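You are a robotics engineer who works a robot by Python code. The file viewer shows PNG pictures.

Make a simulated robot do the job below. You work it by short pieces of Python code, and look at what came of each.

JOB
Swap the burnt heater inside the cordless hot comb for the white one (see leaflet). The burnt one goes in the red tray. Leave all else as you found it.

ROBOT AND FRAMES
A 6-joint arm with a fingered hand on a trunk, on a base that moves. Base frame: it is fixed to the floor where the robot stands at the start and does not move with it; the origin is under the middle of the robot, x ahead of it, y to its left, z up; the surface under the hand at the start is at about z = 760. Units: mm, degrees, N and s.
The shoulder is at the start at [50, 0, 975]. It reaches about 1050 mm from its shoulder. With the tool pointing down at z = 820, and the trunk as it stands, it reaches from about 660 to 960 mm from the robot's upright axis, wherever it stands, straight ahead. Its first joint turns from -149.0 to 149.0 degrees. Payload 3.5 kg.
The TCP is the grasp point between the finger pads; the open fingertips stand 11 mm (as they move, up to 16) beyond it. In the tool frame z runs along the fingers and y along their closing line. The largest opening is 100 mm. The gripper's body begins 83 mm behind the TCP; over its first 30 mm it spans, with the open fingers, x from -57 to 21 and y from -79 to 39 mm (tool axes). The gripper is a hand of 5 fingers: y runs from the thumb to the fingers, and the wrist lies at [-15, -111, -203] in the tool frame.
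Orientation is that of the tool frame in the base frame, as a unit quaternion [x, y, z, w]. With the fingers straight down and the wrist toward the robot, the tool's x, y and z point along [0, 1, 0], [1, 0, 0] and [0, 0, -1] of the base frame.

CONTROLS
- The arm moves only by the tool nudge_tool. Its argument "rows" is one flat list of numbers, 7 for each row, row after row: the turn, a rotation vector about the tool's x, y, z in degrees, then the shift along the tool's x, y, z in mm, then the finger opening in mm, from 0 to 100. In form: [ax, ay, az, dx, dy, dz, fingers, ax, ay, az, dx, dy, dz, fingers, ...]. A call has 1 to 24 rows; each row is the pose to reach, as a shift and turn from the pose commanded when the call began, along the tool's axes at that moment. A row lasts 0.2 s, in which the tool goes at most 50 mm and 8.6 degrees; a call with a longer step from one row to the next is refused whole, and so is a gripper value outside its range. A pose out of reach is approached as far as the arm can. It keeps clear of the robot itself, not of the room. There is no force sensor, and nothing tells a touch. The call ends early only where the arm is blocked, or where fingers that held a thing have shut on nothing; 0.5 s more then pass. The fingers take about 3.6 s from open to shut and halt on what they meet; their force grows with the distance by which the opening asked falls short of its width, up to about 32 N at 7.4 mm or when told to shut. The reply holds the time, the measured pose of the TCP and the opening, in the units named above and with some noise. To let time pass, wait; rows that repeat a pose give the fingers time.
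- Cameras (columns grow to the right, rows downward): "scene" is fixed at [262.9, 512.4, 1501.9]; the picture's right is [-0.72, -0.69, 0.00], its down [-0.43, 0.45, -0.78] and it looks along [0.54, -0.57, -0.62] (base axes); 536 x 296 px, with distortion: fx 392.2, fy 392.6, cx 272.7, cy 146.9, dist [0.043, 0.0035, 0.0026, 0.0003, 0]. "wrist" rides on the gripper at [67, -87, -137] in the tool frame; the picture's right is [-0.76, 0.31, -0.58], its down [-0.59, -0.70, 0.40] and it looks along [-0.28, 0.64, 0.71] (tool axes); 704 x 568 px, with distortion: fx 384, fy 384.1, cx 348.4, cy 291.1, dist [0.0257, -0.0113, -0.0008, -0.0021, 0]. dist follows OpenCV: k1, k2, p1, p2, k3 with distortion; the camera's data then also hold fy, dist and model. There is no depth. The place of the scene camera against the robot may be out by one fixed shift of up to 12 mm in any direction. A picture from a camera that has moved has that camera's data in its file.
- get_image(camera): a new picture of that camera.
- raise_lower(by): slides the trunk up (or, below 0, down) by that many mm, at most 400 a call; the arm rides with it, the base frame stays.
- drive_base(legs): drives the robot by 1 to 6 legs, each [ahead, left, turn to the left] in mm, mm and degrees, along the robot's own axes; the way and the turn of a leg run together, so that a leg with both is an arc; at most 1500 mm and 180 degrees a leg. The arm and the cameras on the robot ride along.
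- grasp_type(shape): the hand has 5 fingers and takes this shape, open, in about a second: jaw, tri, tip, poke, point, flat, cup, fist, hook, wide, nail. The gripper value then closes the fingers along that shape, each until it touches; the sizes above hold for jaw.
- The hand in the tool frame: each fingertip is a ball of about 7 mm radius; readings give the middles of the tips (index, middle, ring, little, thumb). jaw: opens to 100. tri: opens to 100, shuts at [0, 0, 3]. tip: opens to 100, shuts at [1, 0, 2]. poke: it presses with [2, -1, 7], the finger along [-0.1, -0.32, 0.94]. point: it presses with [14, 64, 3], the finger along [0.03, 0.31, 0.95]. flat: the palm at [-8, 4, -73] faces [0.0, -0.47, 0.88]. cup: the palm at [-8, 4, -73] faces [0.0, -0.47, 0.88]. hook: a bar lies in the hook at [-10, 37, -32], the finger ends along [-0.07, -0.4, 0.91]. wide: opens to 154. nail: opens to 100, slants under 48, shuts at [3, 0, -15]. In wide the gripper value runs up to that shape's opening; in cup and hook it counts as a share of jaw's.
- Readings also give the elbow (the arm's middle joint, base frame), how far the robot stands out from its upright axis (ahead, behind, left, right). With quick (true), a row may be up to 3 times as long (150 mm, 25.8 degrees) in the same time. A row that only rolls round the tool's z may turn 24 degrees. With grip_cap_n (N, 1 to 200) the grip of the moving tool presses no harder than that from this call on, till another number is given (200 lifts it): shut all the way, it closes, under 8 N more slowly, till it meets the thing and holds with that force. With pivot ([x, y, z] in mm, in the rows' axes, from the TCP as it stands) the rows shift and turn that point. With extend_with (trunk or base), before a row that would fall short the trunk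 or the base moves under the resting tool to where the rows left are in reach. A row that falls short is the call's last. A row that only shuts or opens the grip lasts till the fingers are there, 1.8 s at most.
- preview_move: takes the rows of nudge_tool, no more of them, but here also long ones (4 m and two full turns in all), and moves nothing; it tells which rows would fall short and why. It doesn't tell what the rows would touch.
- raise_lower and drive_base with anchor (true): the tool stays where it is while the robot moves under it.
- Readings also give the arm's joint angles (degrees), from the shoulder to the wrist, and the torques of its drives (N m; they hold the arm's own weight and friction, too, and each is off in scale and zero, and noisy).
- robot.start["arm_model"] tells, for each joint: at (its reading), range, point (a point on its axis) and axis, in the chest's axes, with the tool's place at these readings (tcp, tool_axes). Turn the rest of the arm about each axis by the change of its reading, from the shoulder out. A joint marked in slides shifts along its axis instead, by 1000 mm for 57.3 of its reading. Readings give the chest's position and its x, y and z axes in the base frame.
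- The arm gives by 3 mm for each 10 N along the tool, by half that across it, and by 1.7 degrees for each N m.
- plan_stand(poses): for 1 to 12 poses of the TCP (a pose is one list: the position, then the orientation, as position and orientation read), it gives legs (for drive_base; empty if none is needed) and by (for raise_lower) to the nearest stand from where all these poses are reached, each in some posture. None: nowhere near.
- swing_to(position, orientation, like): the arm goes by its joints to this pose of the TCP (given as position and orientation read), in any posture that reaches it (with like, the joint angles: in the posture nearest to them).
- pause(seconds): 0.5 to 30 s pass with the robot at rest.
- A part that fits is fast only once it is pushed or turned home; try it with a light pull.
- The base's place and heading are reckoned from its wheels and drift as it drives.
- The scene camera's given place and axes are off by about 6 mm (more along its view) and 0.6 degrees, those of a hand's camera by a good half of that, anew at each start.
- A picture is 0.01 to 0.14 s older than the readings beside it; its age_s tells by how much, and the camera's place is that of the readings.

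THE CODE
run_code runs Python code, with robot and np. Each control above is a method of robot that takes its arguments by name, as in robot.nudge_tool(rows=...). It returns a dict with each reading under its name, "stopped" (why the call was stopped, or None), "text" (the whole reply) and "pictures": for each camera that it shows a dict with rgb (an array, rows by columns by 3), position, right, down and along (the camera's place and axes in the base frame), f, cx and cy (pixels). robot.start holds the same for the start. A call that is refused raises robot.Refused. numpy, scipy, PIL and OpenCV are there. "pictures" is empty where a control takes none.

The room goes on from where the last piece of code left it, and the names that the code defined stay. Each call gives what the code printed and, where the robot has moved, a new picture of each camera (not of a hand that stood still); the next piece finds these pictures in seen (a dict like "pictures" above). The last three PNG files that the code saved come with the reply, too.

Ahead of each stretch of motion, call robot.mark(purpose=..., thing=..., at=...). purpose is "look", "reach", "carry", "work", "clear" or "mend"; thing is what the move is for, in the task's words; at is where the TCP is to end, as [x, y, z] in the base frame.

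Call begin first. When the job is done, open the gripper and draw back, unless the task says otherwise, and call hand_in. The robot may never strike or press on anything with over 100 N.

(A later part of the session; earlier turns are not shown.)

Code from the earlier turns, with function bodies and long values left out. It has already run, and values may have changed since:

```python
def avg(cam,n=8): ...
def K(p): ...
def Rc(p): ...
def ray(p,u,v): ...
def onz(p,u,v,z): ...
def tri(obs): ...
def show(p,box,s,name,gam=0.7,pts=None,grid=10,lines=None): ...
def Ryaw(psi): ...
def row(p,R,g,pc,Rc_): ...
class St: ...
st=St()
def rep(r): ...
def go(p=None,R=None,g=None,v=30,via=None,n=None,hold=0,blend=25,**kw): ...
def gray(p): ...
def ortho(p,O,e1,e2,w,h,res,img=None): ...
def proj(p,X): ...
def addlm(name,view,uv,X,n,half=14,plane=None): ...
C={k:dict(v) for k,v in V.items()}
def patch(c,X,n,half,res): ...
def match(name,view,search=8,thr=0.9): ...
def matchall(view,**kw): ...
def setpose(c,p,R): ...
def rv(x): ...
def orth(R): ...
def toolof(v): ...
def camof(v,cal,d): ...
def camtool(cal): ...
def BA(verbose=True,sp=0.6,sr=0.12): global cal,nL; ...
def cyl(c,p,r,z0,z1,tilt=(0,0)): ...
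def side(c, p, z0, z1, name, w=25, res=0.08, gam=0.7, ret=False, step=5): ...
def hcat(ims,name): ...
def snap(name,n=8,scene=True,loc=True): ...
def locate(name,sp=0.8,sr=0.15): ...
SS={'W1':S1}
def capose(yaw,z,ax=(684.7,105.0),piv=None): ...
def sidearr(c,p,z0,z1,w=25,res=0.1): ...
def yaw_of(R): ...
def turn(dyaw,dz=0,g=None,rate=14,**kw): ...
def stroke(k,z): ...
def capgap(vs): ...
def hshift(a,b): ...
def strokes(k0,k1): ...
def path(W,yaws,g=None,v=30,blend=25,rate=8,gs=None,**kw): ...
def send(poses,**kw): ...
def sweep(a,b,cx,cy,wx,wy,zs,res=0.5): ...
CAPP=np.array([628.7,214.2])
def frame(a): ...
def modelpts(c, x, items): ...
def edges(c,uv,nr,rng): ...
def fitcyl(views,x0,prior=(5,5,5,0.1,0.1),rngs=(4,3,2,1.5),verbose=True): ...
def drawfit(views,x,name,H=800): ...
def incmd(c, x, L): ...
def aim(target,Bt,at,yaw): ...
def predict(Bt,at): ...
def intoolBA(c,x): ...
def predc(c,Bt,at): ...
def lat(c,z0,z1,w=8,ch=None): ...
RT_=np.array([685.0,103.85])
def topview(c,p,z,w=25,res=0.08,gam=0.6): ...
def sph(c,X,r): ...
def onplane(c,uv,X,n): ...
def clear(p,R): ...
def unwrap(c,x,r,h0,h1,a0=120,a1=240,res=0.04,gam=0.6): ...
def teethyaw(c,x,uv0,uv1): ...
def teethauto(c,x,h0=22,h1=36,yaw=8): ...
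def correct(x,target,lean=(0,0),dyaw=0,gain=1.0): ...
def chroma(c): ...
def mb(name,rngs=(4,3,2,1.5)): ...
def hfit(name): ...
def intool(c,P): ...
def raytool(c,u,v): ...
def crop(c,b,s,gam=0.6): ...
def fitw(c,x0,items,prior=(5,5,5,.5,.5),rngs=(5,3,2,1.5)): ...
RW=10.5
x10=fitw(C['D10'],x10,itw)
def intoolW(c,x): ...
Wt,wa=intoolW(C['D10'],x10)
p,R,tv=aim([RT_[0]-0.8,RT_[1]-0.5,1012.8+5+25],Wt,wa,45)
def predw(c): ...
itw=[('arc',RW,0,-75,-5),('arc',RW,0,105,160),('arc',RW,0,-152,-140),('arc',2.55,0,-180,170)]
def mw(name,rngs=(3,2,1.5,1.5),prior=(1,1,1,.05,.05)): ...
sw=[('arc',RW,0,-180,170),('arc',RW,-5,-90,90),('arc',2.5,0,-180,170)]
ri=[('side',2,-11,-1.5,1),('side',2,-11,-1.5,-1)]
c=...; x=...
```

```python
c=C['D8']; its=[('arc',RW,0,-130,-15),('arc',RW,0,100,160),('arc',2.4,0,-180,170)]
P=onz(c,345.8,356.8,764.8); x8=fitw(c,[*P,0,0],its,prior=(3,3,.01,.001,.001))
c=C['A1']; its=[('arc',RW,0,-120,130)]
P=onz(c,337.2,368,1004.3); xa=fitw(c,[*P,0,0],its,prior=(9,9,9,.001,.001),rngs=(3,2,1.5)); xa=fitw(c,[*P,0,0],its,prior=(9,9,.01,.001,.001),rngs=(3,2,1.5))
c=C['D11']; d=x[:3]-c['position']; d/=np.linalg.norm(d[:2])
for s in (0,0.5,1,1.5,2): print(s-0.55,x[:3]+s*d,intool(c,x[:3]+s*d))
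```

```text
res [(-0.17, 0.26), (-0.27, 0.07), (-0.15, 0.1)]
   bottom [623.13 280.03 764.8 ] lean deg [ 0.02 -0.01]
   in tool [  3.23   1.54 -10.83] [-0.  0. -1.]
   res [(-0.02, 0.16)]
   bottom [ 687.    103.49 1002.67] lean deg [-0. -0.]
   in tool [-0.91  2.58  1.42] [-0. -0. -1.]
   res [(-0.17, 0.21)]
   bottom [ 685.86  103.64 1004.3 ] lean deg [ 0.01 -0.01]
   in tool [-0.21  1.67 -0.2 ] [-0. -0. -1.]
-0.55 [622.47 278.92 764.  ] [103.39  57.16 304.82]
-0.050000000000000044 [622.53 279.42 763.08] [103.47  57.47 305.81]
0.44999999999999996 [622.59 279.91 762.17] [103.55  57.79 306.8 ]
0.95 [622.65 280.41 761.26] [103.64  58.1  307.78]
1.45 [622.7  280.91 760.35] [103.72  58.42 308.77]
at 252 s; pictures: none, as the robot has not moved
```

```python
x=mw('D11'); c=C['D11']; d=x[:3]-c['position']; DEPTH=np.linalg.norm(d)*(1+0.8/np.linalg.norm(d[:2])); print(DEPTH)
def mw2(name):
    c=C[name]; x=mw(name); d=x[:3]-c['position']; x[:3]=c['position']+d/np.linalg.norm(d)*DEPTH; print('  top centre',x[:3],intool(c,x[:3])); return x
Wt,wa=intoolW(c,x)
x=mw2('D11')
ROD=np.array([684.8,103.57])
p,R=correct(x,[ROD[0],ROD[1],1012.7+6+2.2],lean=(-0.5,0)); print(p-st.p)
go(p,R,v=6)
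c=snap('D12'); x=mw2('D12')
hcat([side(c,ROD,985,1045,None,w=22,res=0.08,ret=True,step=5),side(SS['D12'],ROD,985,1045,None,w=22,res=0.08,ret=True,step=5)],'a.png')
```

```text
res [(0.02, 0.22), (-0.02, 0.22), (-0.08, 0.06), (-0.13, 0.35)]
   bottom [ 685.01  102.69 1039.32] lean deg [-2.36 -0.44]
   in tool [ 4.78  0.81 -8.02] [ 0.26  0.04 -0.96]
169.48485771878345
   res [(0.03, 0.18), (-0.02, 0.26), (-0.07, 0.05), (-0.12, 0.35)]
   bottom [ 685.42  102.91 1038.7 ] lean deg [-2.95 -0.46]
   in tool [ 4.5   1.2  -7.42] [ 0.27  0.04 -0.96]
  top centre [ 685.72  103.07 1038.24] [ 4.3   1.49 -6.98]
[ -1.16   0.46 -17.36]
t 253.1 stopped None cmd [ 685.44  101.7  1015.32] meas [ 686.9  100.3 1012.5] d [ 1.46 -1.4  -2.82] drot [ 0.11 -0.11 -0.07] w 10.9
  tips [[3.6, 13.1, -15.5], [-7.5, -14.5, -46.8], [-22.2, -19.9, -53.0], [-31.7, -16.6, -60.8], [2.1, -14.1, -14.4]] 
  q [3.1, 89.1, 0.0, 6.8, 39.8, -73.2, -48.9] tq [1.37, 19.09, 1.64, 0.01, 0.55, 0.31, 0.12] chest [-0.3, 1.1, 1207.9]
D12 20 marks rms 0.05 dv [ 0.15  0.06 -1.14  0.15  0.03 -0.04] tool [ 686.67  100.53 1013.3 ] tool-cmd [ 1.23 -1.16 -2.02] [ 0.04  0.11 -0.12]
   res [(0.04, 0.12), (0.0, 0.24), (-0.06, 0.12), (-0.09, 0.38)]
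   bottom [ 685.78  102.95 1021.36] lean deg [-0.67 -0.23]
   in tool [ 4.39  1.43 -7.1 ] [ 0.27  0.04 -0.96]
  top centre [ 685.85  103.   1021.23] [ 4.33  1.51 -6.97]
at 253 s; pictures: scene, wrist, a.png
```

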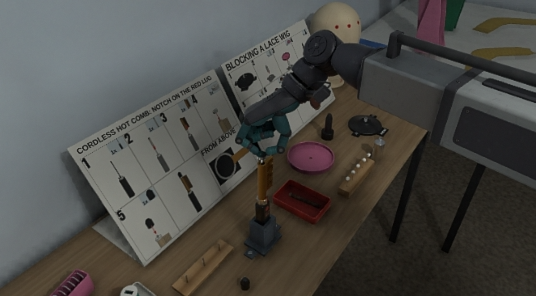

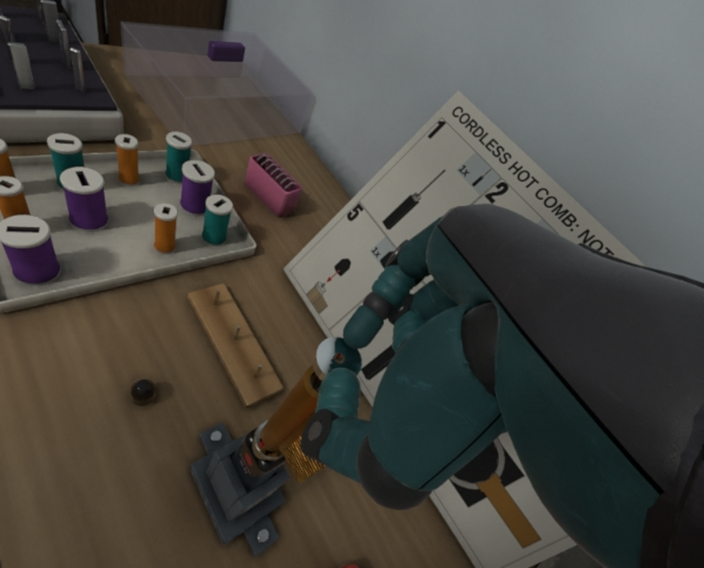

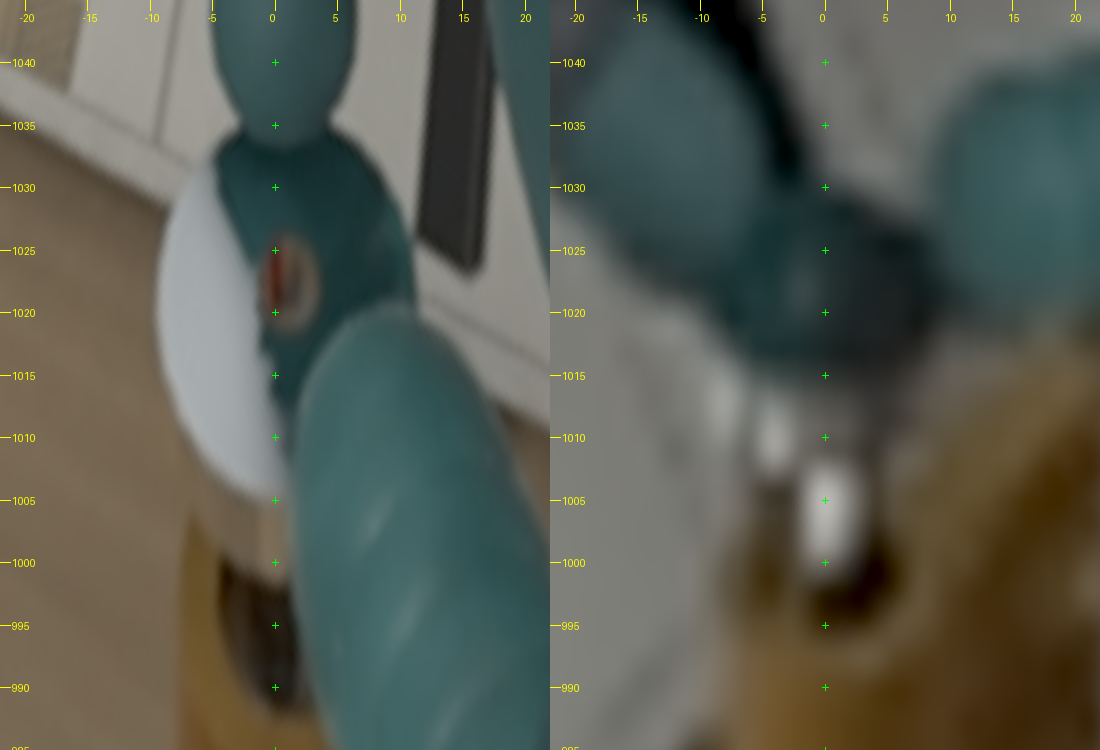

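```python
Wt,wa=intoolW(c,x)
go(st.p+[-1.0,0.5,-1.3],n=1)
c=snap('D13'); x=mw2('D13')
hcat([side(c,ROD,985,1045,None,w=22,res=0.08,ret=True,step=5),side(SS['D13'],ROD,985,1045,None,w=22,res=0.08,ret=True,step=5)],'a.png')
```

```text
t 253.5 stopped None cmd [ 684.44  102.2  1014.02] meas [ 686.8  102.2 1011.4] d [ 2.36  0.   -2.62] drot [ 0.11 -0.11 -0.07] w 10.9
  tips [[3.6, 13.1, -15.5], [-7.5, -14.5, -46.8], [-22.2, -19.9, -53.0], [-31.7, -16.6, -60.8], [2.1, -14.1, -14.4]] 
  q [3.1, 89.0, 0.0, 6.8, 39.8, -73.1, -49.0] tq [1.47, 18.51, 0.8, 0.3, 0.51, 0.53, 0.1] chest [-0.3, 1.1, 1207.9]
D13 19 marks rms 0.07 dv [ 0.3  -0.3   0.31  0.04 -0.1  -0.01] tool [ 686.09  101.13 1012.33] tool-cmd [ 1.65 -1.07 -1.7 ] [ 0.04  0.12 -0.12]
   res [(0.03, 0.09), (-0.02, 0.14), (-0.02, 0.11), (0.04, 0.34)]
   bottom [ 685.52  103.73 1019.84] lean deg [-1.17 -0.24]
   in tool [ 4.14  1.77 -6.58] [ 0.28  0.03 -0.96]
  top centre [ 685.27  103.59 1020.26] [ 4.33  1.51 -6.97]
at 254 s; pictures: scene, wrist, a.png
```

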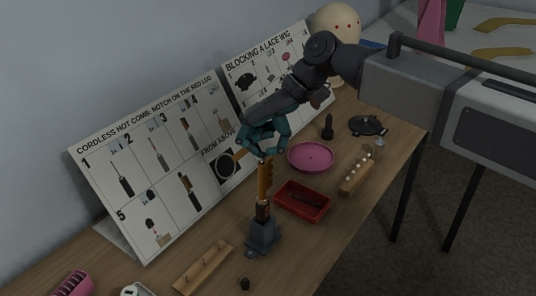

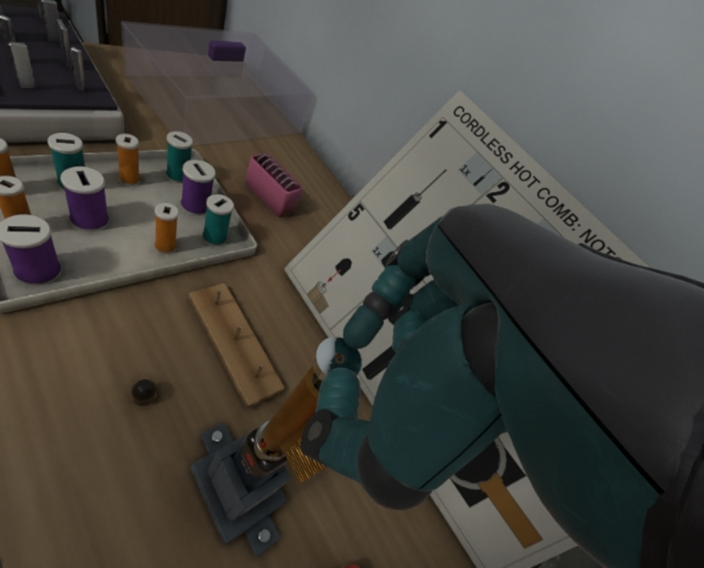

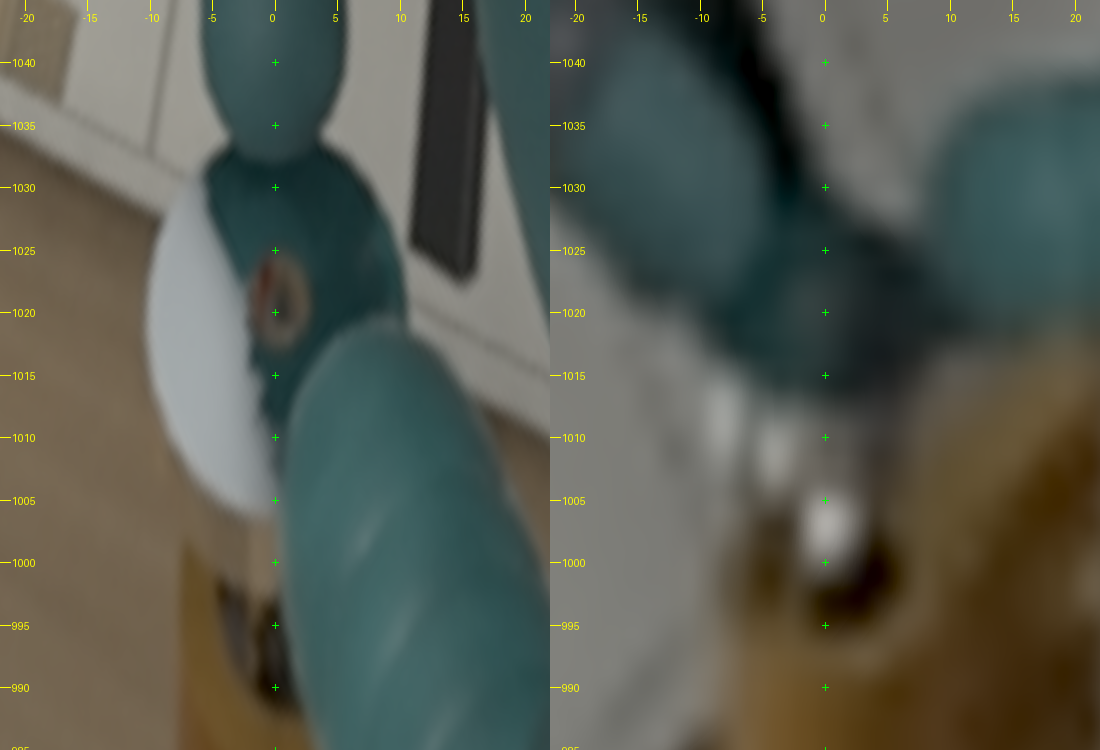

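```python
send([(st.p+[-0.55,0,-1.5],st.R,0),(st.p+[-0.55,0,-3.5],st.R,0)])
c=snap('D14'); x=mw2('D14')
hcat([side(c,ROD,985,1045,None,w=22,res=0.08,ret=True,step=5),side(SS['D14'],ROD,985,1045,None,w=22,res=0.08,ret=True,step=5)],'a.png')
```

```text
t 254.2 stopped None cmd [ 683.89  102.2  1010.52] meas [ 685.   101.  1009.7] d [ 1.11 -1.2  -0.82] drot [ 0.11 -0.11 -0.07] w 10.9
  tips [[3.6, 13.1, -15.5], [-7.5, -14.5, -46.8], [-22.2, -19.9, -53.0], [-31.7, -16.6, -60.8], [2.1, -14.1, -14.4]] 
  q [3.1, 88.7, 0.0, 6.7, 39.9, -72.9, -49.2] tq [1.37, 18.33, 1.01, 0.39, 0.53, 0.52, 0.1] chest [-0.4, 1.1, 1207.9]
D14 20 marks rms 0.05 dv [-0.25  0.87  0.82  0.04 -0.08  0.1 ] tool [ 684.72  101.24 1009.06] tool-cmd [ 0.83 -0.96 -1.47] [ 0.06  0.06 -0.13]
   res [(-0.14, 0.22), (0.12, 0.16), (-0.01, 0.08), (-0.21, 1.31)]
   bottom [ 684.28  104.07 1016.27] lean deg [-1.49  0.68]
   in tool [ 4.13  2.01 -6.25] [ 0.29  0.04 -0.96]
  top centre [ 683.84  103.82 1017.  ] [ 4.45  1.56 -6.95]
at 254 s; pictures: scene, wrist, a.png
```

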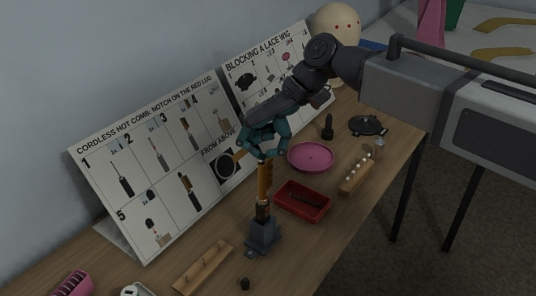

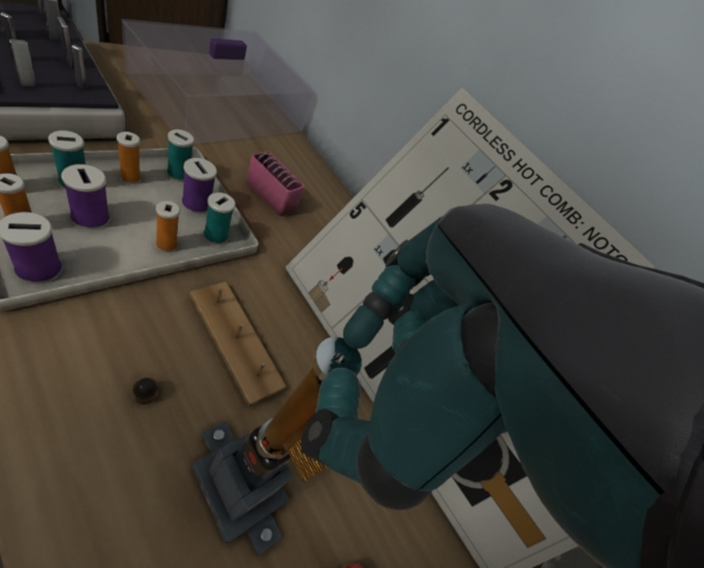

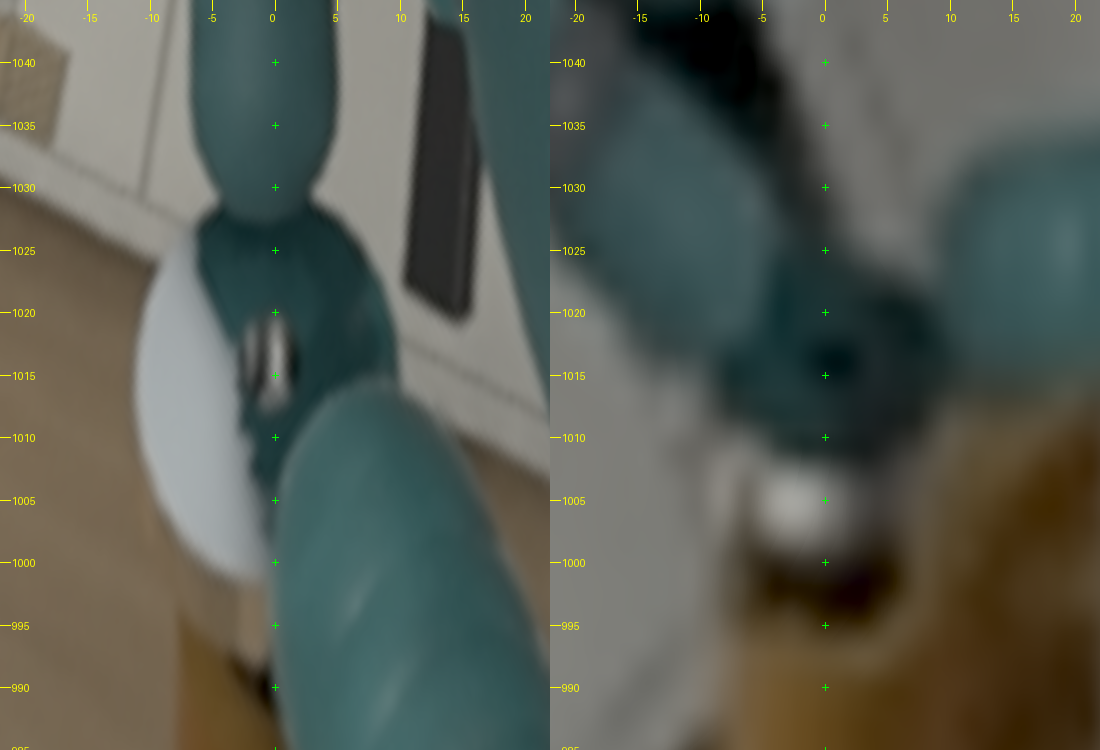

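```python
p0=st.p.copy()
try: send([(p0+[0.5,-0.1,-z],st.R,0) for z in (2.5,5,7.5,10,12)])
except RuntimeError as e:
    print(e); st.p=st.pm.copy(); st.R=st.Rm.copy()
c=snap('D15'); x=mw2('D15')
hcat([side(c,ROD,975,1035,None,w=22,res=0.08,ret=True,step=5),side(SS['D15'],ROD,975,1035,None,w=22,res=0.08,ret=True,step=5)],'a.png')
```

```text
t 255.7 stopped None cmd [684.39 102.1  998.52] meas [ 684.1  101.9 1000.1] d [-0.29 -0.2   1.58] drot [ 0.16 -0.01 -0.06] w 11.7
  tips [[3.8, 14.2, -14.2], [-7.5, -14.5, -46.8], [-22.2, -19.9, -53.0], [-31.7, -16.6, -60.8], [3.5, -14.0, -16.3]] 
  q [3.1, 87.7, 0.0, 6.7, 40.2, -72.1, -49.8] tq [1.32, 15.56, 1.49, -0.5, -0.13, 0.27, 0.05] chest [-0.6, 1.0, 1208.0]
D15 21 marks rms 0.06 dv [ 0.54  0.47  0.37  0.04 -0.13  0.02] tool [684.8  101.05 999.41] tool-cmd [ 0.41 -1.05  0.88] [ 0.12  0.04 -0.17]
   res [(0.31, 1.71), (0.19, 0.56), (-2.19, 1.56), (-1.01, 0.67)]
   bottom [ 684.52  103.77 1005.86] lean deg [ -7.07 -11.07]
   in tool [ 3.76  2.02 -5.56] [ 0.21 -0.17 -0.96]
  top centre [ 683.75  103.34 1007.15] [ 4.32  1.22 -6.79]
at 256 s; pictures: scene, wrist, a.png
```

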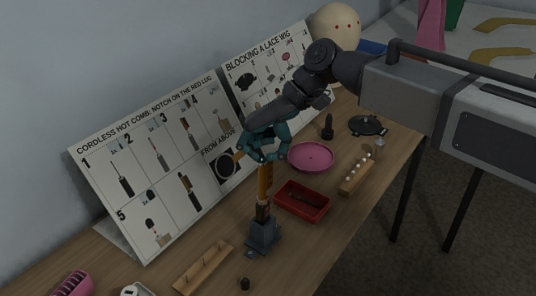

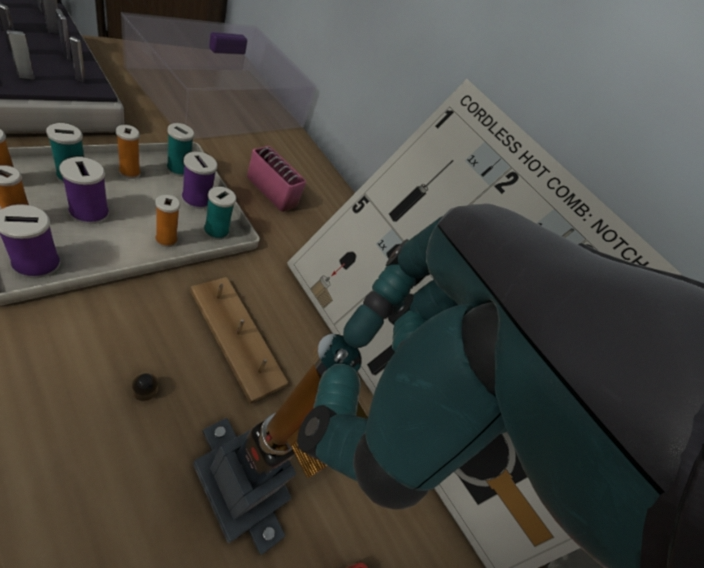

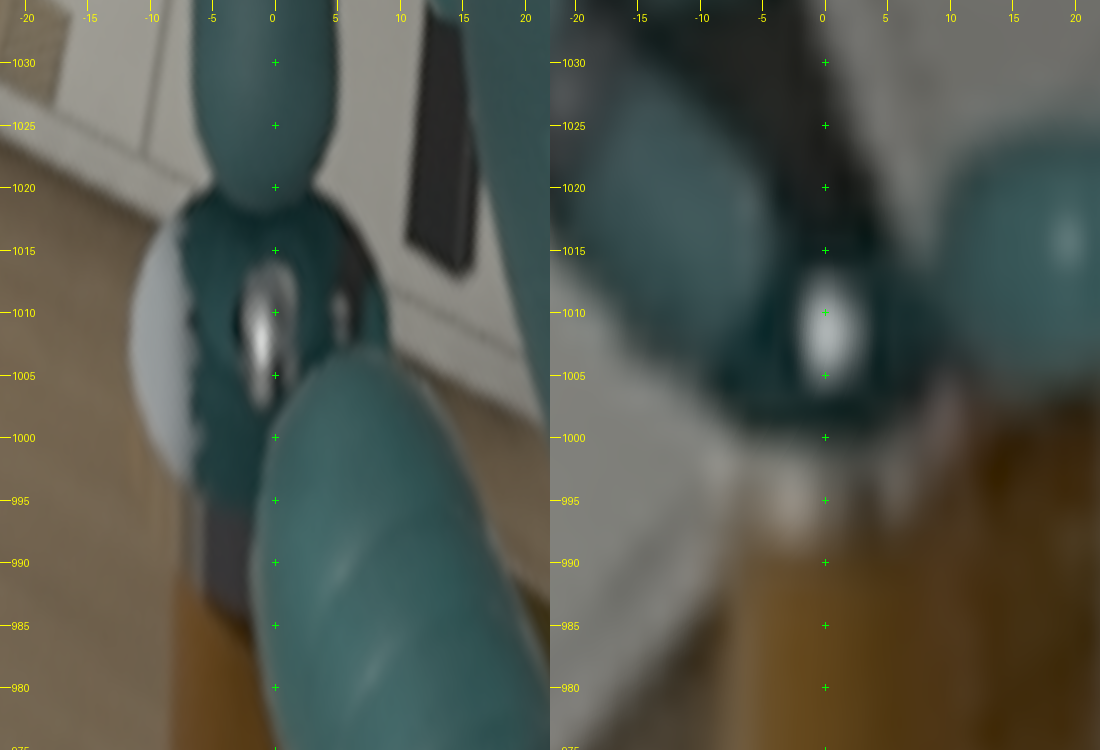

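```python
robot.mark(purpose='clear',thing='washer',at=[684,102,1045])
go(g=30,n=1)
c=snap('D16')
hcat([side(c,ROD,975,1035,None,w=16,res=0.08,ret=True,step=5),side(C['A1'],ROD,975,1035,None,w=16,res=0.08,ret=True,step=5),side(SS['D16'],ROD,975,1035,None,w=16,res=0.08,ret=True,step=5),side(SS['A1'],ROD,975,1035,None,w=16,res=0.08,ret=True,step=5)],'a.png')
```

```text
t 257.2 stopped None cmd [684.39 102.1  998.52] meas [683.9 101.4 997. ] d [-0.49 -0.7  -1.52] drot [ 0.09  0.14 -0.04] w 30.2
  tips [[3.0, 22.9, -14.4], [-9.3, -12.8, -34.1], [-23.9, -17.0, -41.3], [-32.8, -16.1, -49.8], [2.5, -22.9, -15.4]] 
  q [3.1, 87.6, 0.0, 6.7, 40.1, -72.0, -49.9] tq [1.23, 18.23, 1.62, -0.78, 0.54, 0.49, 0.1] chest [-0.4, 1.1, 1207.9]
D16 21 marks rms 0.05 dv [ 0.57  1.08 -0.38  0.   -0.07 -0.02] tool [684.7  101.11 997.65] tool-cmd [ 0.31 -0.99 -0.87] [ 0.05  0.08 -0.13]
at 257 s; pictures: scene, wrist, a.png
```

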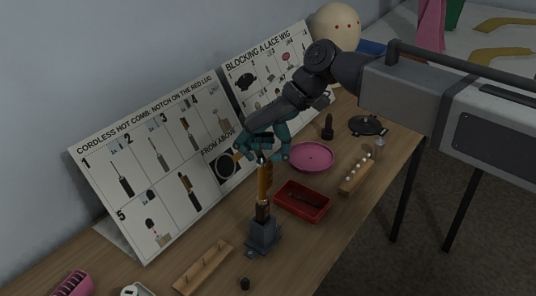

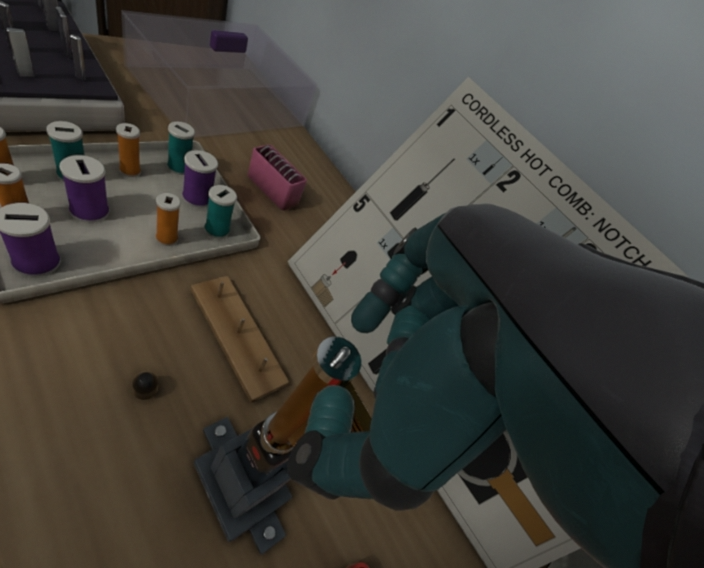

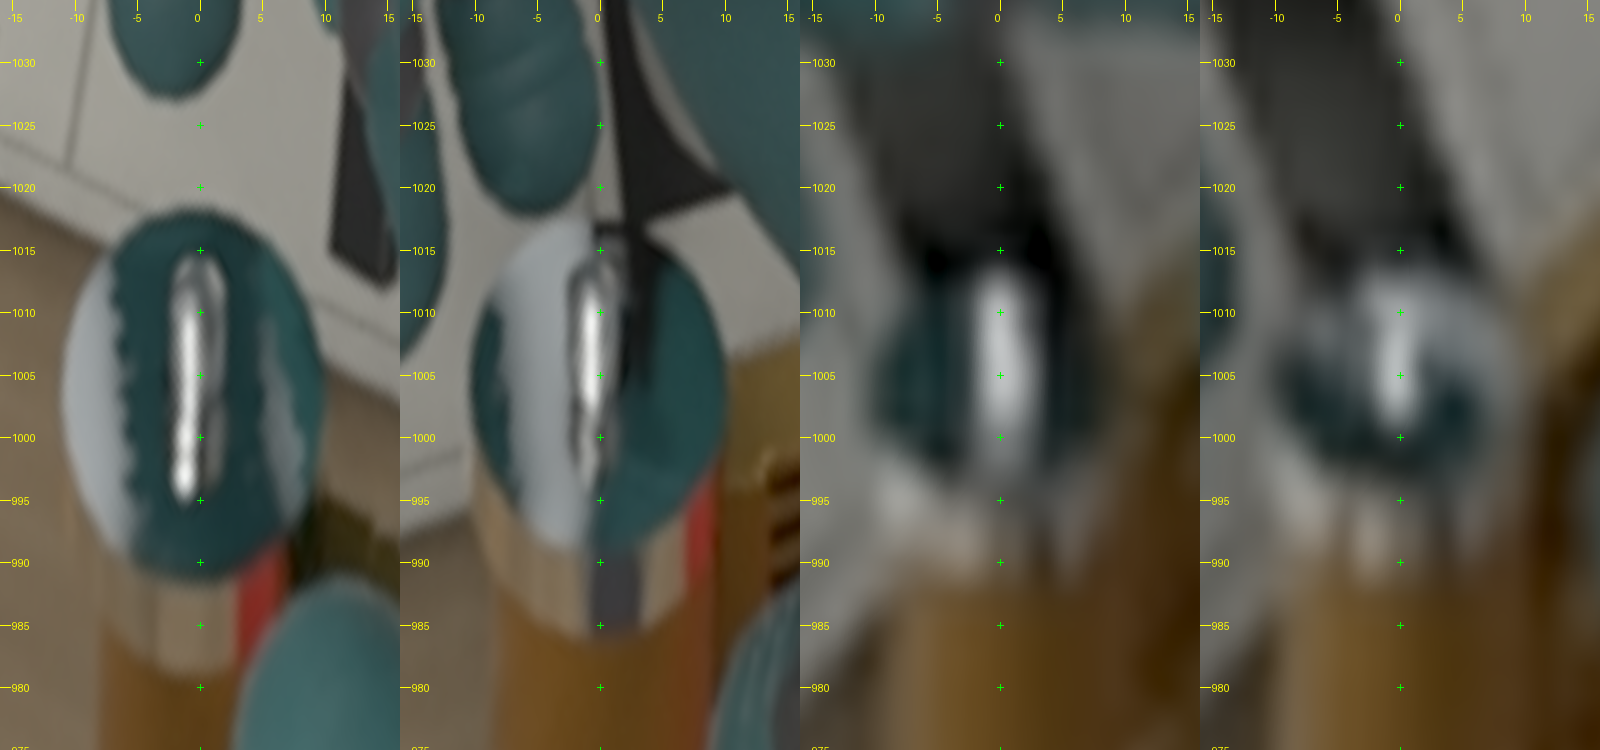

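```python
PIV=np.array([0,2.3,0])
p,R=capose(45,808,ax=CAPP)
robot.mark(purpose='reach',thing='cap',at=[float(p[0]),float(p[1]),773])
path([[684.4,102,1048],[645,185,1030],[p[0],p[1],880],p],[45,45,45,45],g=60,v=36,blend=25,tilt=[0,0,0])
r=robot.grasp_type(shape='tri'); rep(r); st.g=100
c=snap('E1')
hcat([side(c,CAPP,735,805,None,w=25,res=0.1,ret=True,step=5),side(SS['D16'],CAPP,735,805,None,w=25,res=0.1,ret=True,step=5),side(C['P4'],CAPP,735,805,None,w=25,res=0.1,ret=True,step=5)],'a.png')
hcat([side(SS[k],ROD,975,1035,None,w=20,res=0.08,ret=True,step=5) for k in ['E1','P4']],'b.png')
```

```text
t 260.3 stopped None cmd [627.07 212.57 808.  ] meas [627.3 213.9 808.3] d [0.23 1.33 0.3 ] drot [0.26 0.02 0.08] w 60.1
  tips [[0.7, 37.0, -5.2], [-9.1, -11.9, -32.9], [-23.9, -17.0, -41.3], [-33.3, -15.0, -48.7], [0.2, -38.5, -6.3]] 
  q [-13.5, 69.2, 0.0, 4.6, 29.8, -40.4, -49.6] tq [1.2, 15.86, 1.16, -8.37, 0.13, 0.72, 0.13] chest [-0.6, 1.5, 1207.9]
t 261.2 stopped None cmd [627.07 212.57 808.  ] meas [627.2 213.9 808.1] d [0.13 1.33 0.1 ] drot [0.26 0.02 0.08] w 96.5
  tips [[8.1, 54.0, -0.2], [-9.4, 53.1, 4.5], [-23.9, -17.0, -41.3], [-33.3, -15.0, -48.7], [1.1, -57.3, 2.6]] 
  q [-13.5, 69.2, 0.0, 4.6, 29.8, -40.4, -49.6] tq [1.46, 16.55, 1.39, -8.39, 0.21, 0.69, 0.08] chest [-0.6, 1.5, 1207.9]
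E1 6 marks rms 0.10 dv [ 0.55  0.84 -0.5   0.08 -0.01  0.01] tool [627.25 213.68 807.66] tool-cmd [ 0.18  1.11 -0.34] [0.37 0.05 0.22]
at 261 s; pictures: scene, wrist, a.png, b.png
```

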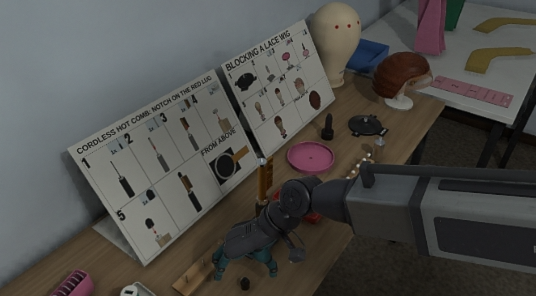

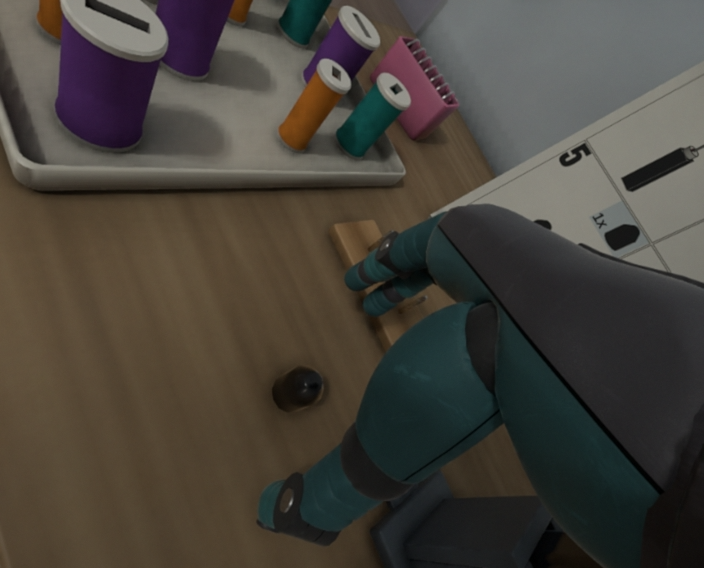

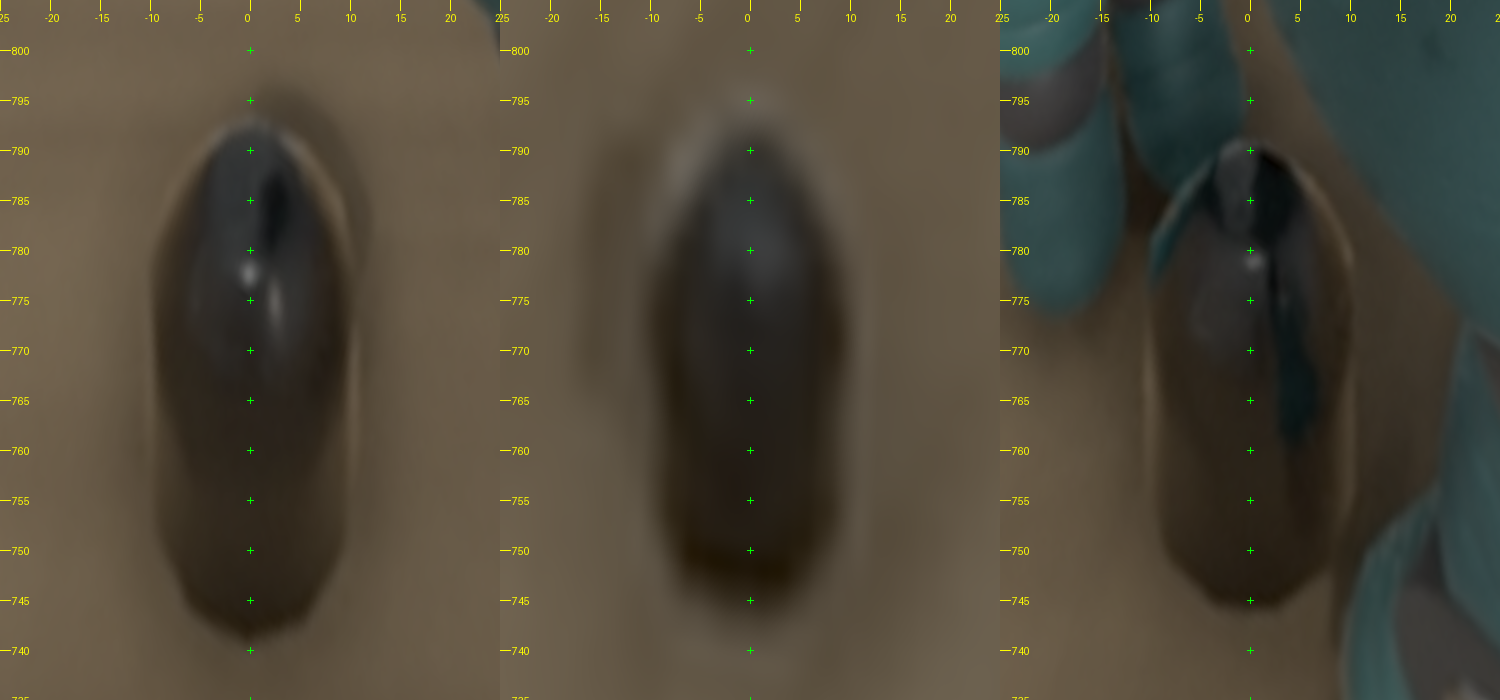

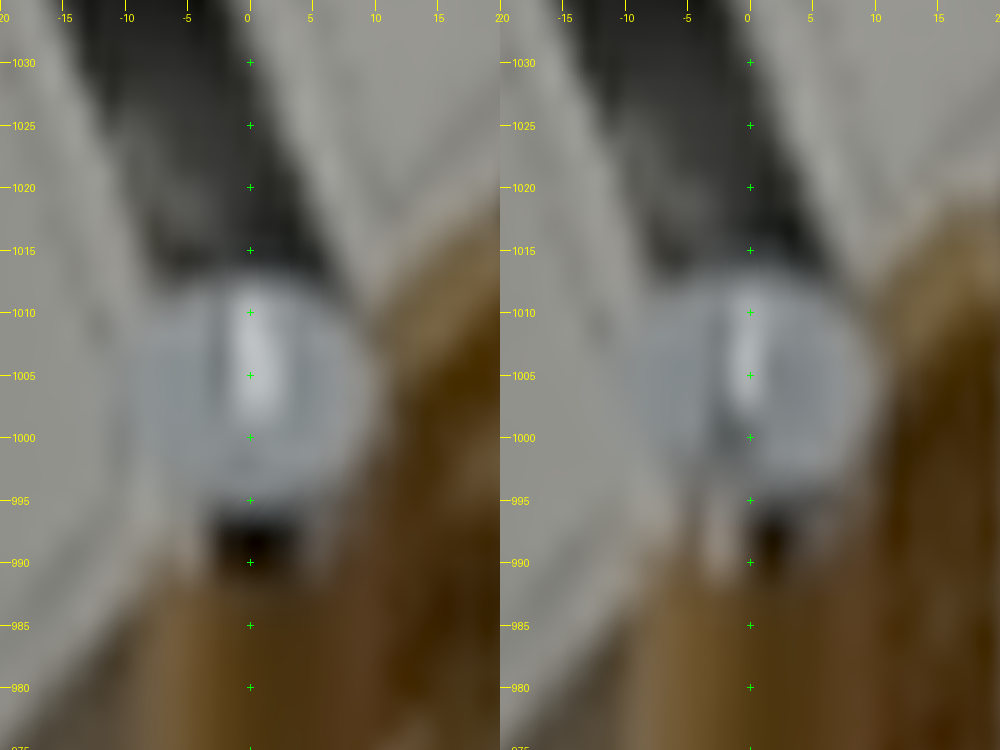

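```python
go(st.p+[0,-0.6,-33.4],g=34,n=9)
c=snap('E2'); print(intool(c,[*CAPP,758.7]))
hcat([side(c,CAPP,735,805,None,w=25,res=0.1,ret=True,step=5),side(SS['E2'],CAPP,735,805,None,w=25,res=0.1,ret=True,step=5)],'a.png')
```

```text
t 263.5 stopped None cmd [627.07 211.97 774.6 ] meas [626.8 212.  771.8] d [-0.27  0.03 -2.8 ] drot [0.26 0.02 0.08] w 35.0
  tips [[9.0, 24.1, 4.3], [-9.4, 23.9, 3.7], [-22.8, -17.6, -41.3], [-32.6, -15.8, -49.2], [1.0, -24.6, 2.9]] 
  q [-13.4, 66.0, 0.0, 5.4, 31.9, -37.7, -52.4] tq [0.98, 16.29, 1.03, -9.72, 0.07, 0.68, 0.11] chest [-0.6, 1.5, 1207.9]
E2 4 marks rms 0.01 dv [-0.23  0.54  0.28 -0.02 -0.06  0.08] tool [627.85 212.87 773.22] tool-cmd [ 0.77  0.89 -1.38] [0.33 0.02 0.21]
[ 0.27  1.49 14.53]
at 263 s; pictures: scene, wrist, a.png
```

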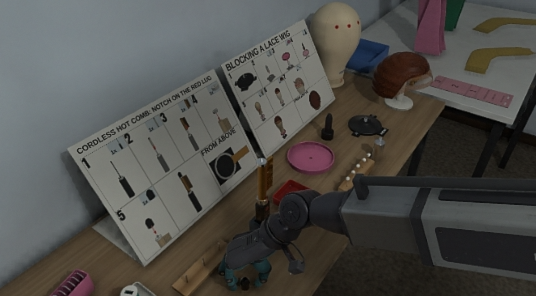

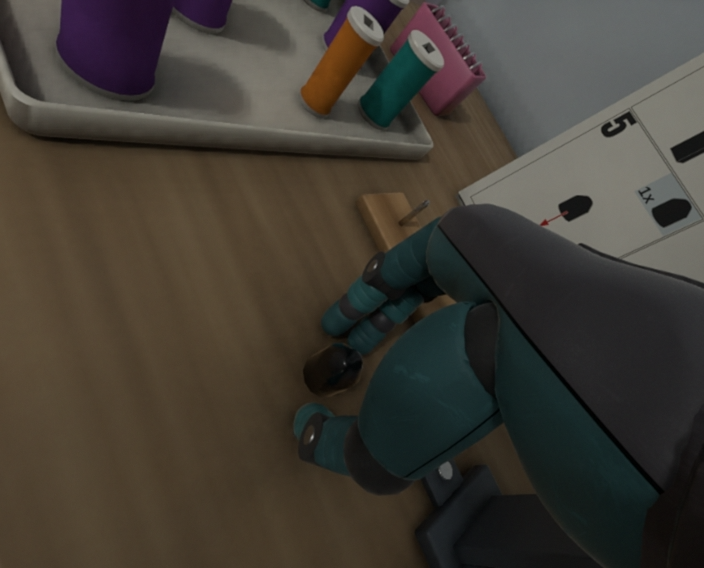

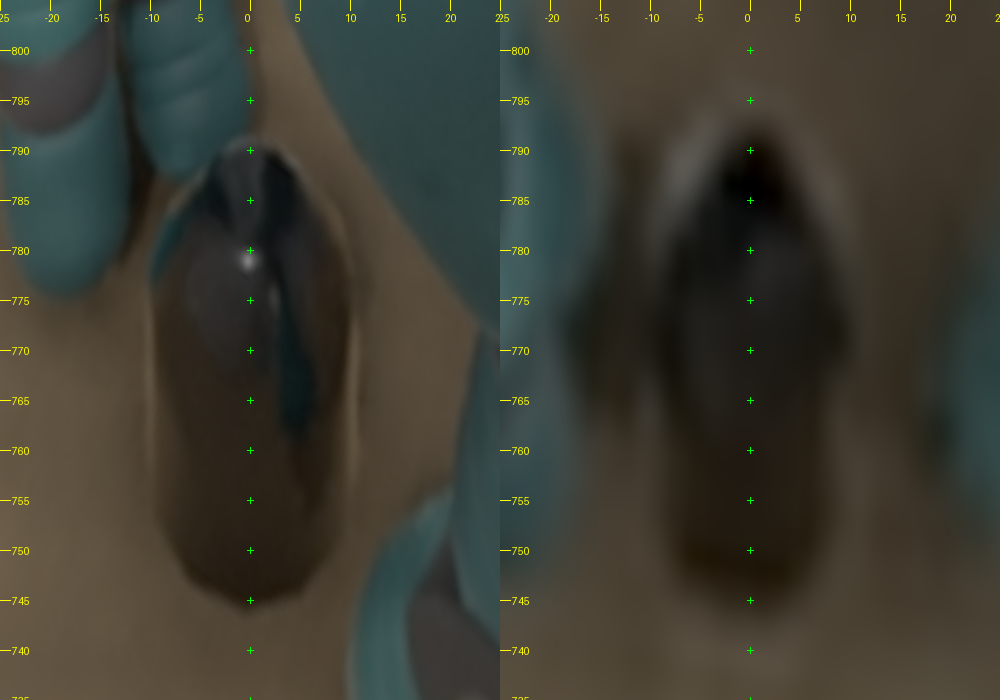

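```python
go(g=0,n=1,grip_cap_n=10)
c=snap('E3')
hcat([crop(C[k],(295,325,375,405),8,gam=0.5) for k in ['E2','E3']],'a.png')
hcat([side(c,CAPP,735,805,None,w=25,res=0.1,ret=True,step=5),side(SS['E3'],CAPP,735,805,None,w=25,res=0.1,ret=True,step=5)],'b.png')
```

```text
t 265.2 stopped None cmd [627.07 211.97 774.6 ] meas [626.9 212.  771.6] d [-0.17  0.03 -3.  ] drot [0.26 0.02 0.08] w 17.0
  tips [[8.1, 12.9, 2.7], [-8.7, 11.1, 2.0], [-22.6, -18.0, -46.3], [-32.1, -17.0, -55.3], [1.6, -16.3, 1.8]] 
  q [-13.4, 66.0, 0.0, 5.4, 31.9, -37.7, -52.4] tq [1.23, 16.11, 1.42, -9.93, 0.06, 0.64, 0.1] chest [-0.6, 1.5, 1207.9]
E3 5 marks rms 0.02 dv [-0.17  0.25  0.37 -0.03 -0.02  0.14] tool [628.   212.58 773.21] tool-cmd [ 0.93  0.6  -1.39] [0.32 0.06 0.27]
at 265 s; pictures: scene, wrist, a.png, b.png
```

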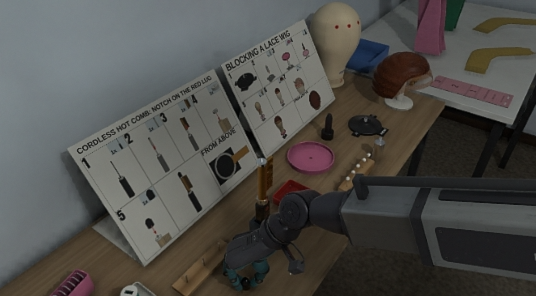

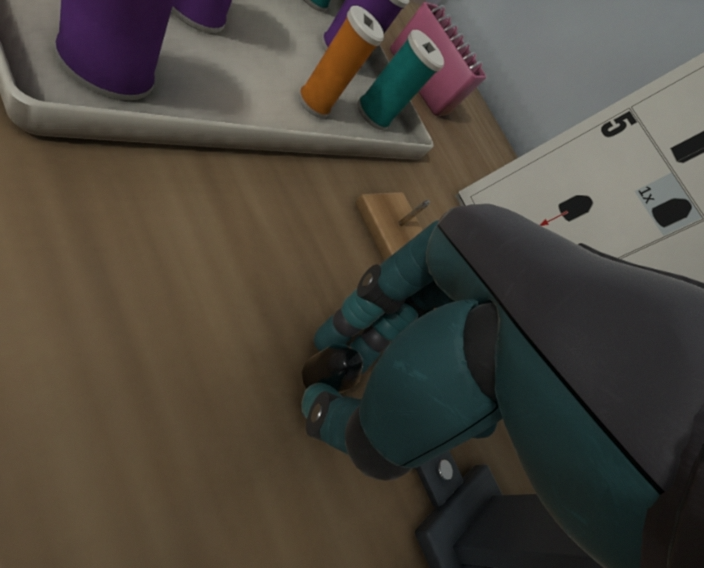

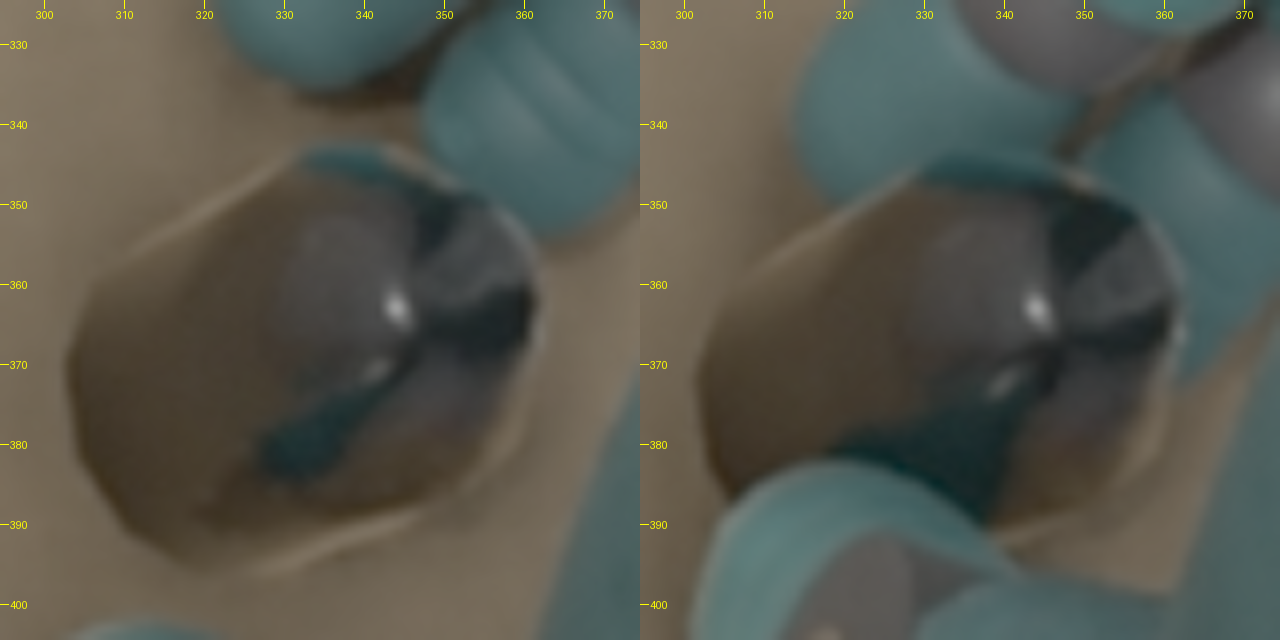

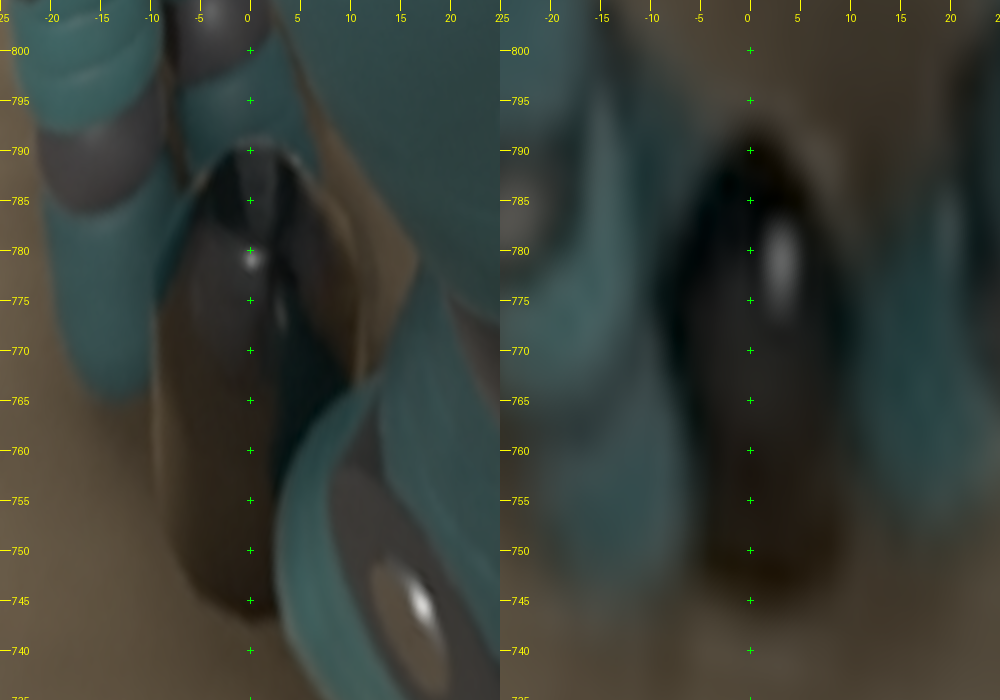

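```python
Kt=np.array([0.35,0.7,14.5]); ka=C['E3']['tR'].T@np.array([0,0,1.])
R=Ryaw(45); p=np.r_[ROD,1012.7+17]-R@Kt-[0.8,0.3,-1]
robot.mark(purpose='carry',thing='cap',at=[float(p[0]),float(p[1]),1021])
try:
    path([[627,212,870],[645,180,1052],[p[0],p[1],1054],p],[45,45,45,45],v=28,blend=40,tilt=[0,0,0])
except RuntimeError as e:
    print(e)
c=snap('E4')
hcat([crop(C[k],(295,325,375,405),8,gam=0.5) for k in ['E3','E4']],'a.png')
hcat([side(c,ROD,985,1070,None,w=22,res=0.1,ret=True,step=5),side(SS['E4'],ROD,985,1070,None,w=22,res=0.1,ret=True,step=5)],'b.png')
```

```text
t 268.8 stopped None cmd [ 683.75  102.53 1045.2 ] meas [ 683.   103.6 1045. ] d [-0.75  1.07 -0.2 ] drot [ 0.21 -0.09 -0.28] w 14.3
  tips [[8.1, 12.9, 2.7], [-9.3, 10.6, 3.9], [-22.9, -19.2, -55.0], [-32.6, -16.9, -62.9], [1.0, -15.8, 2.2]] 
  q [-1.2, 93.9, 0.0, 5.0, 27.0, -67.5, -48.0] tq [1.17, 17.49, 1.18, 2.5, 0.16, 0.78, 0.15] chest [-0.4, 1.2, 1207.9]
E4 18 marks rms 0.06 dv [-0.23  0.32  0.35  0.05 -0.02 -0.07] tool [ 683.85  102.43 1045.23] tool-cmd [ 0.1  -0.1   0.03] [ 0.27 -0.03 -0.32]
at 269 s; pictures: scene, wrist, a.png, b.png
```

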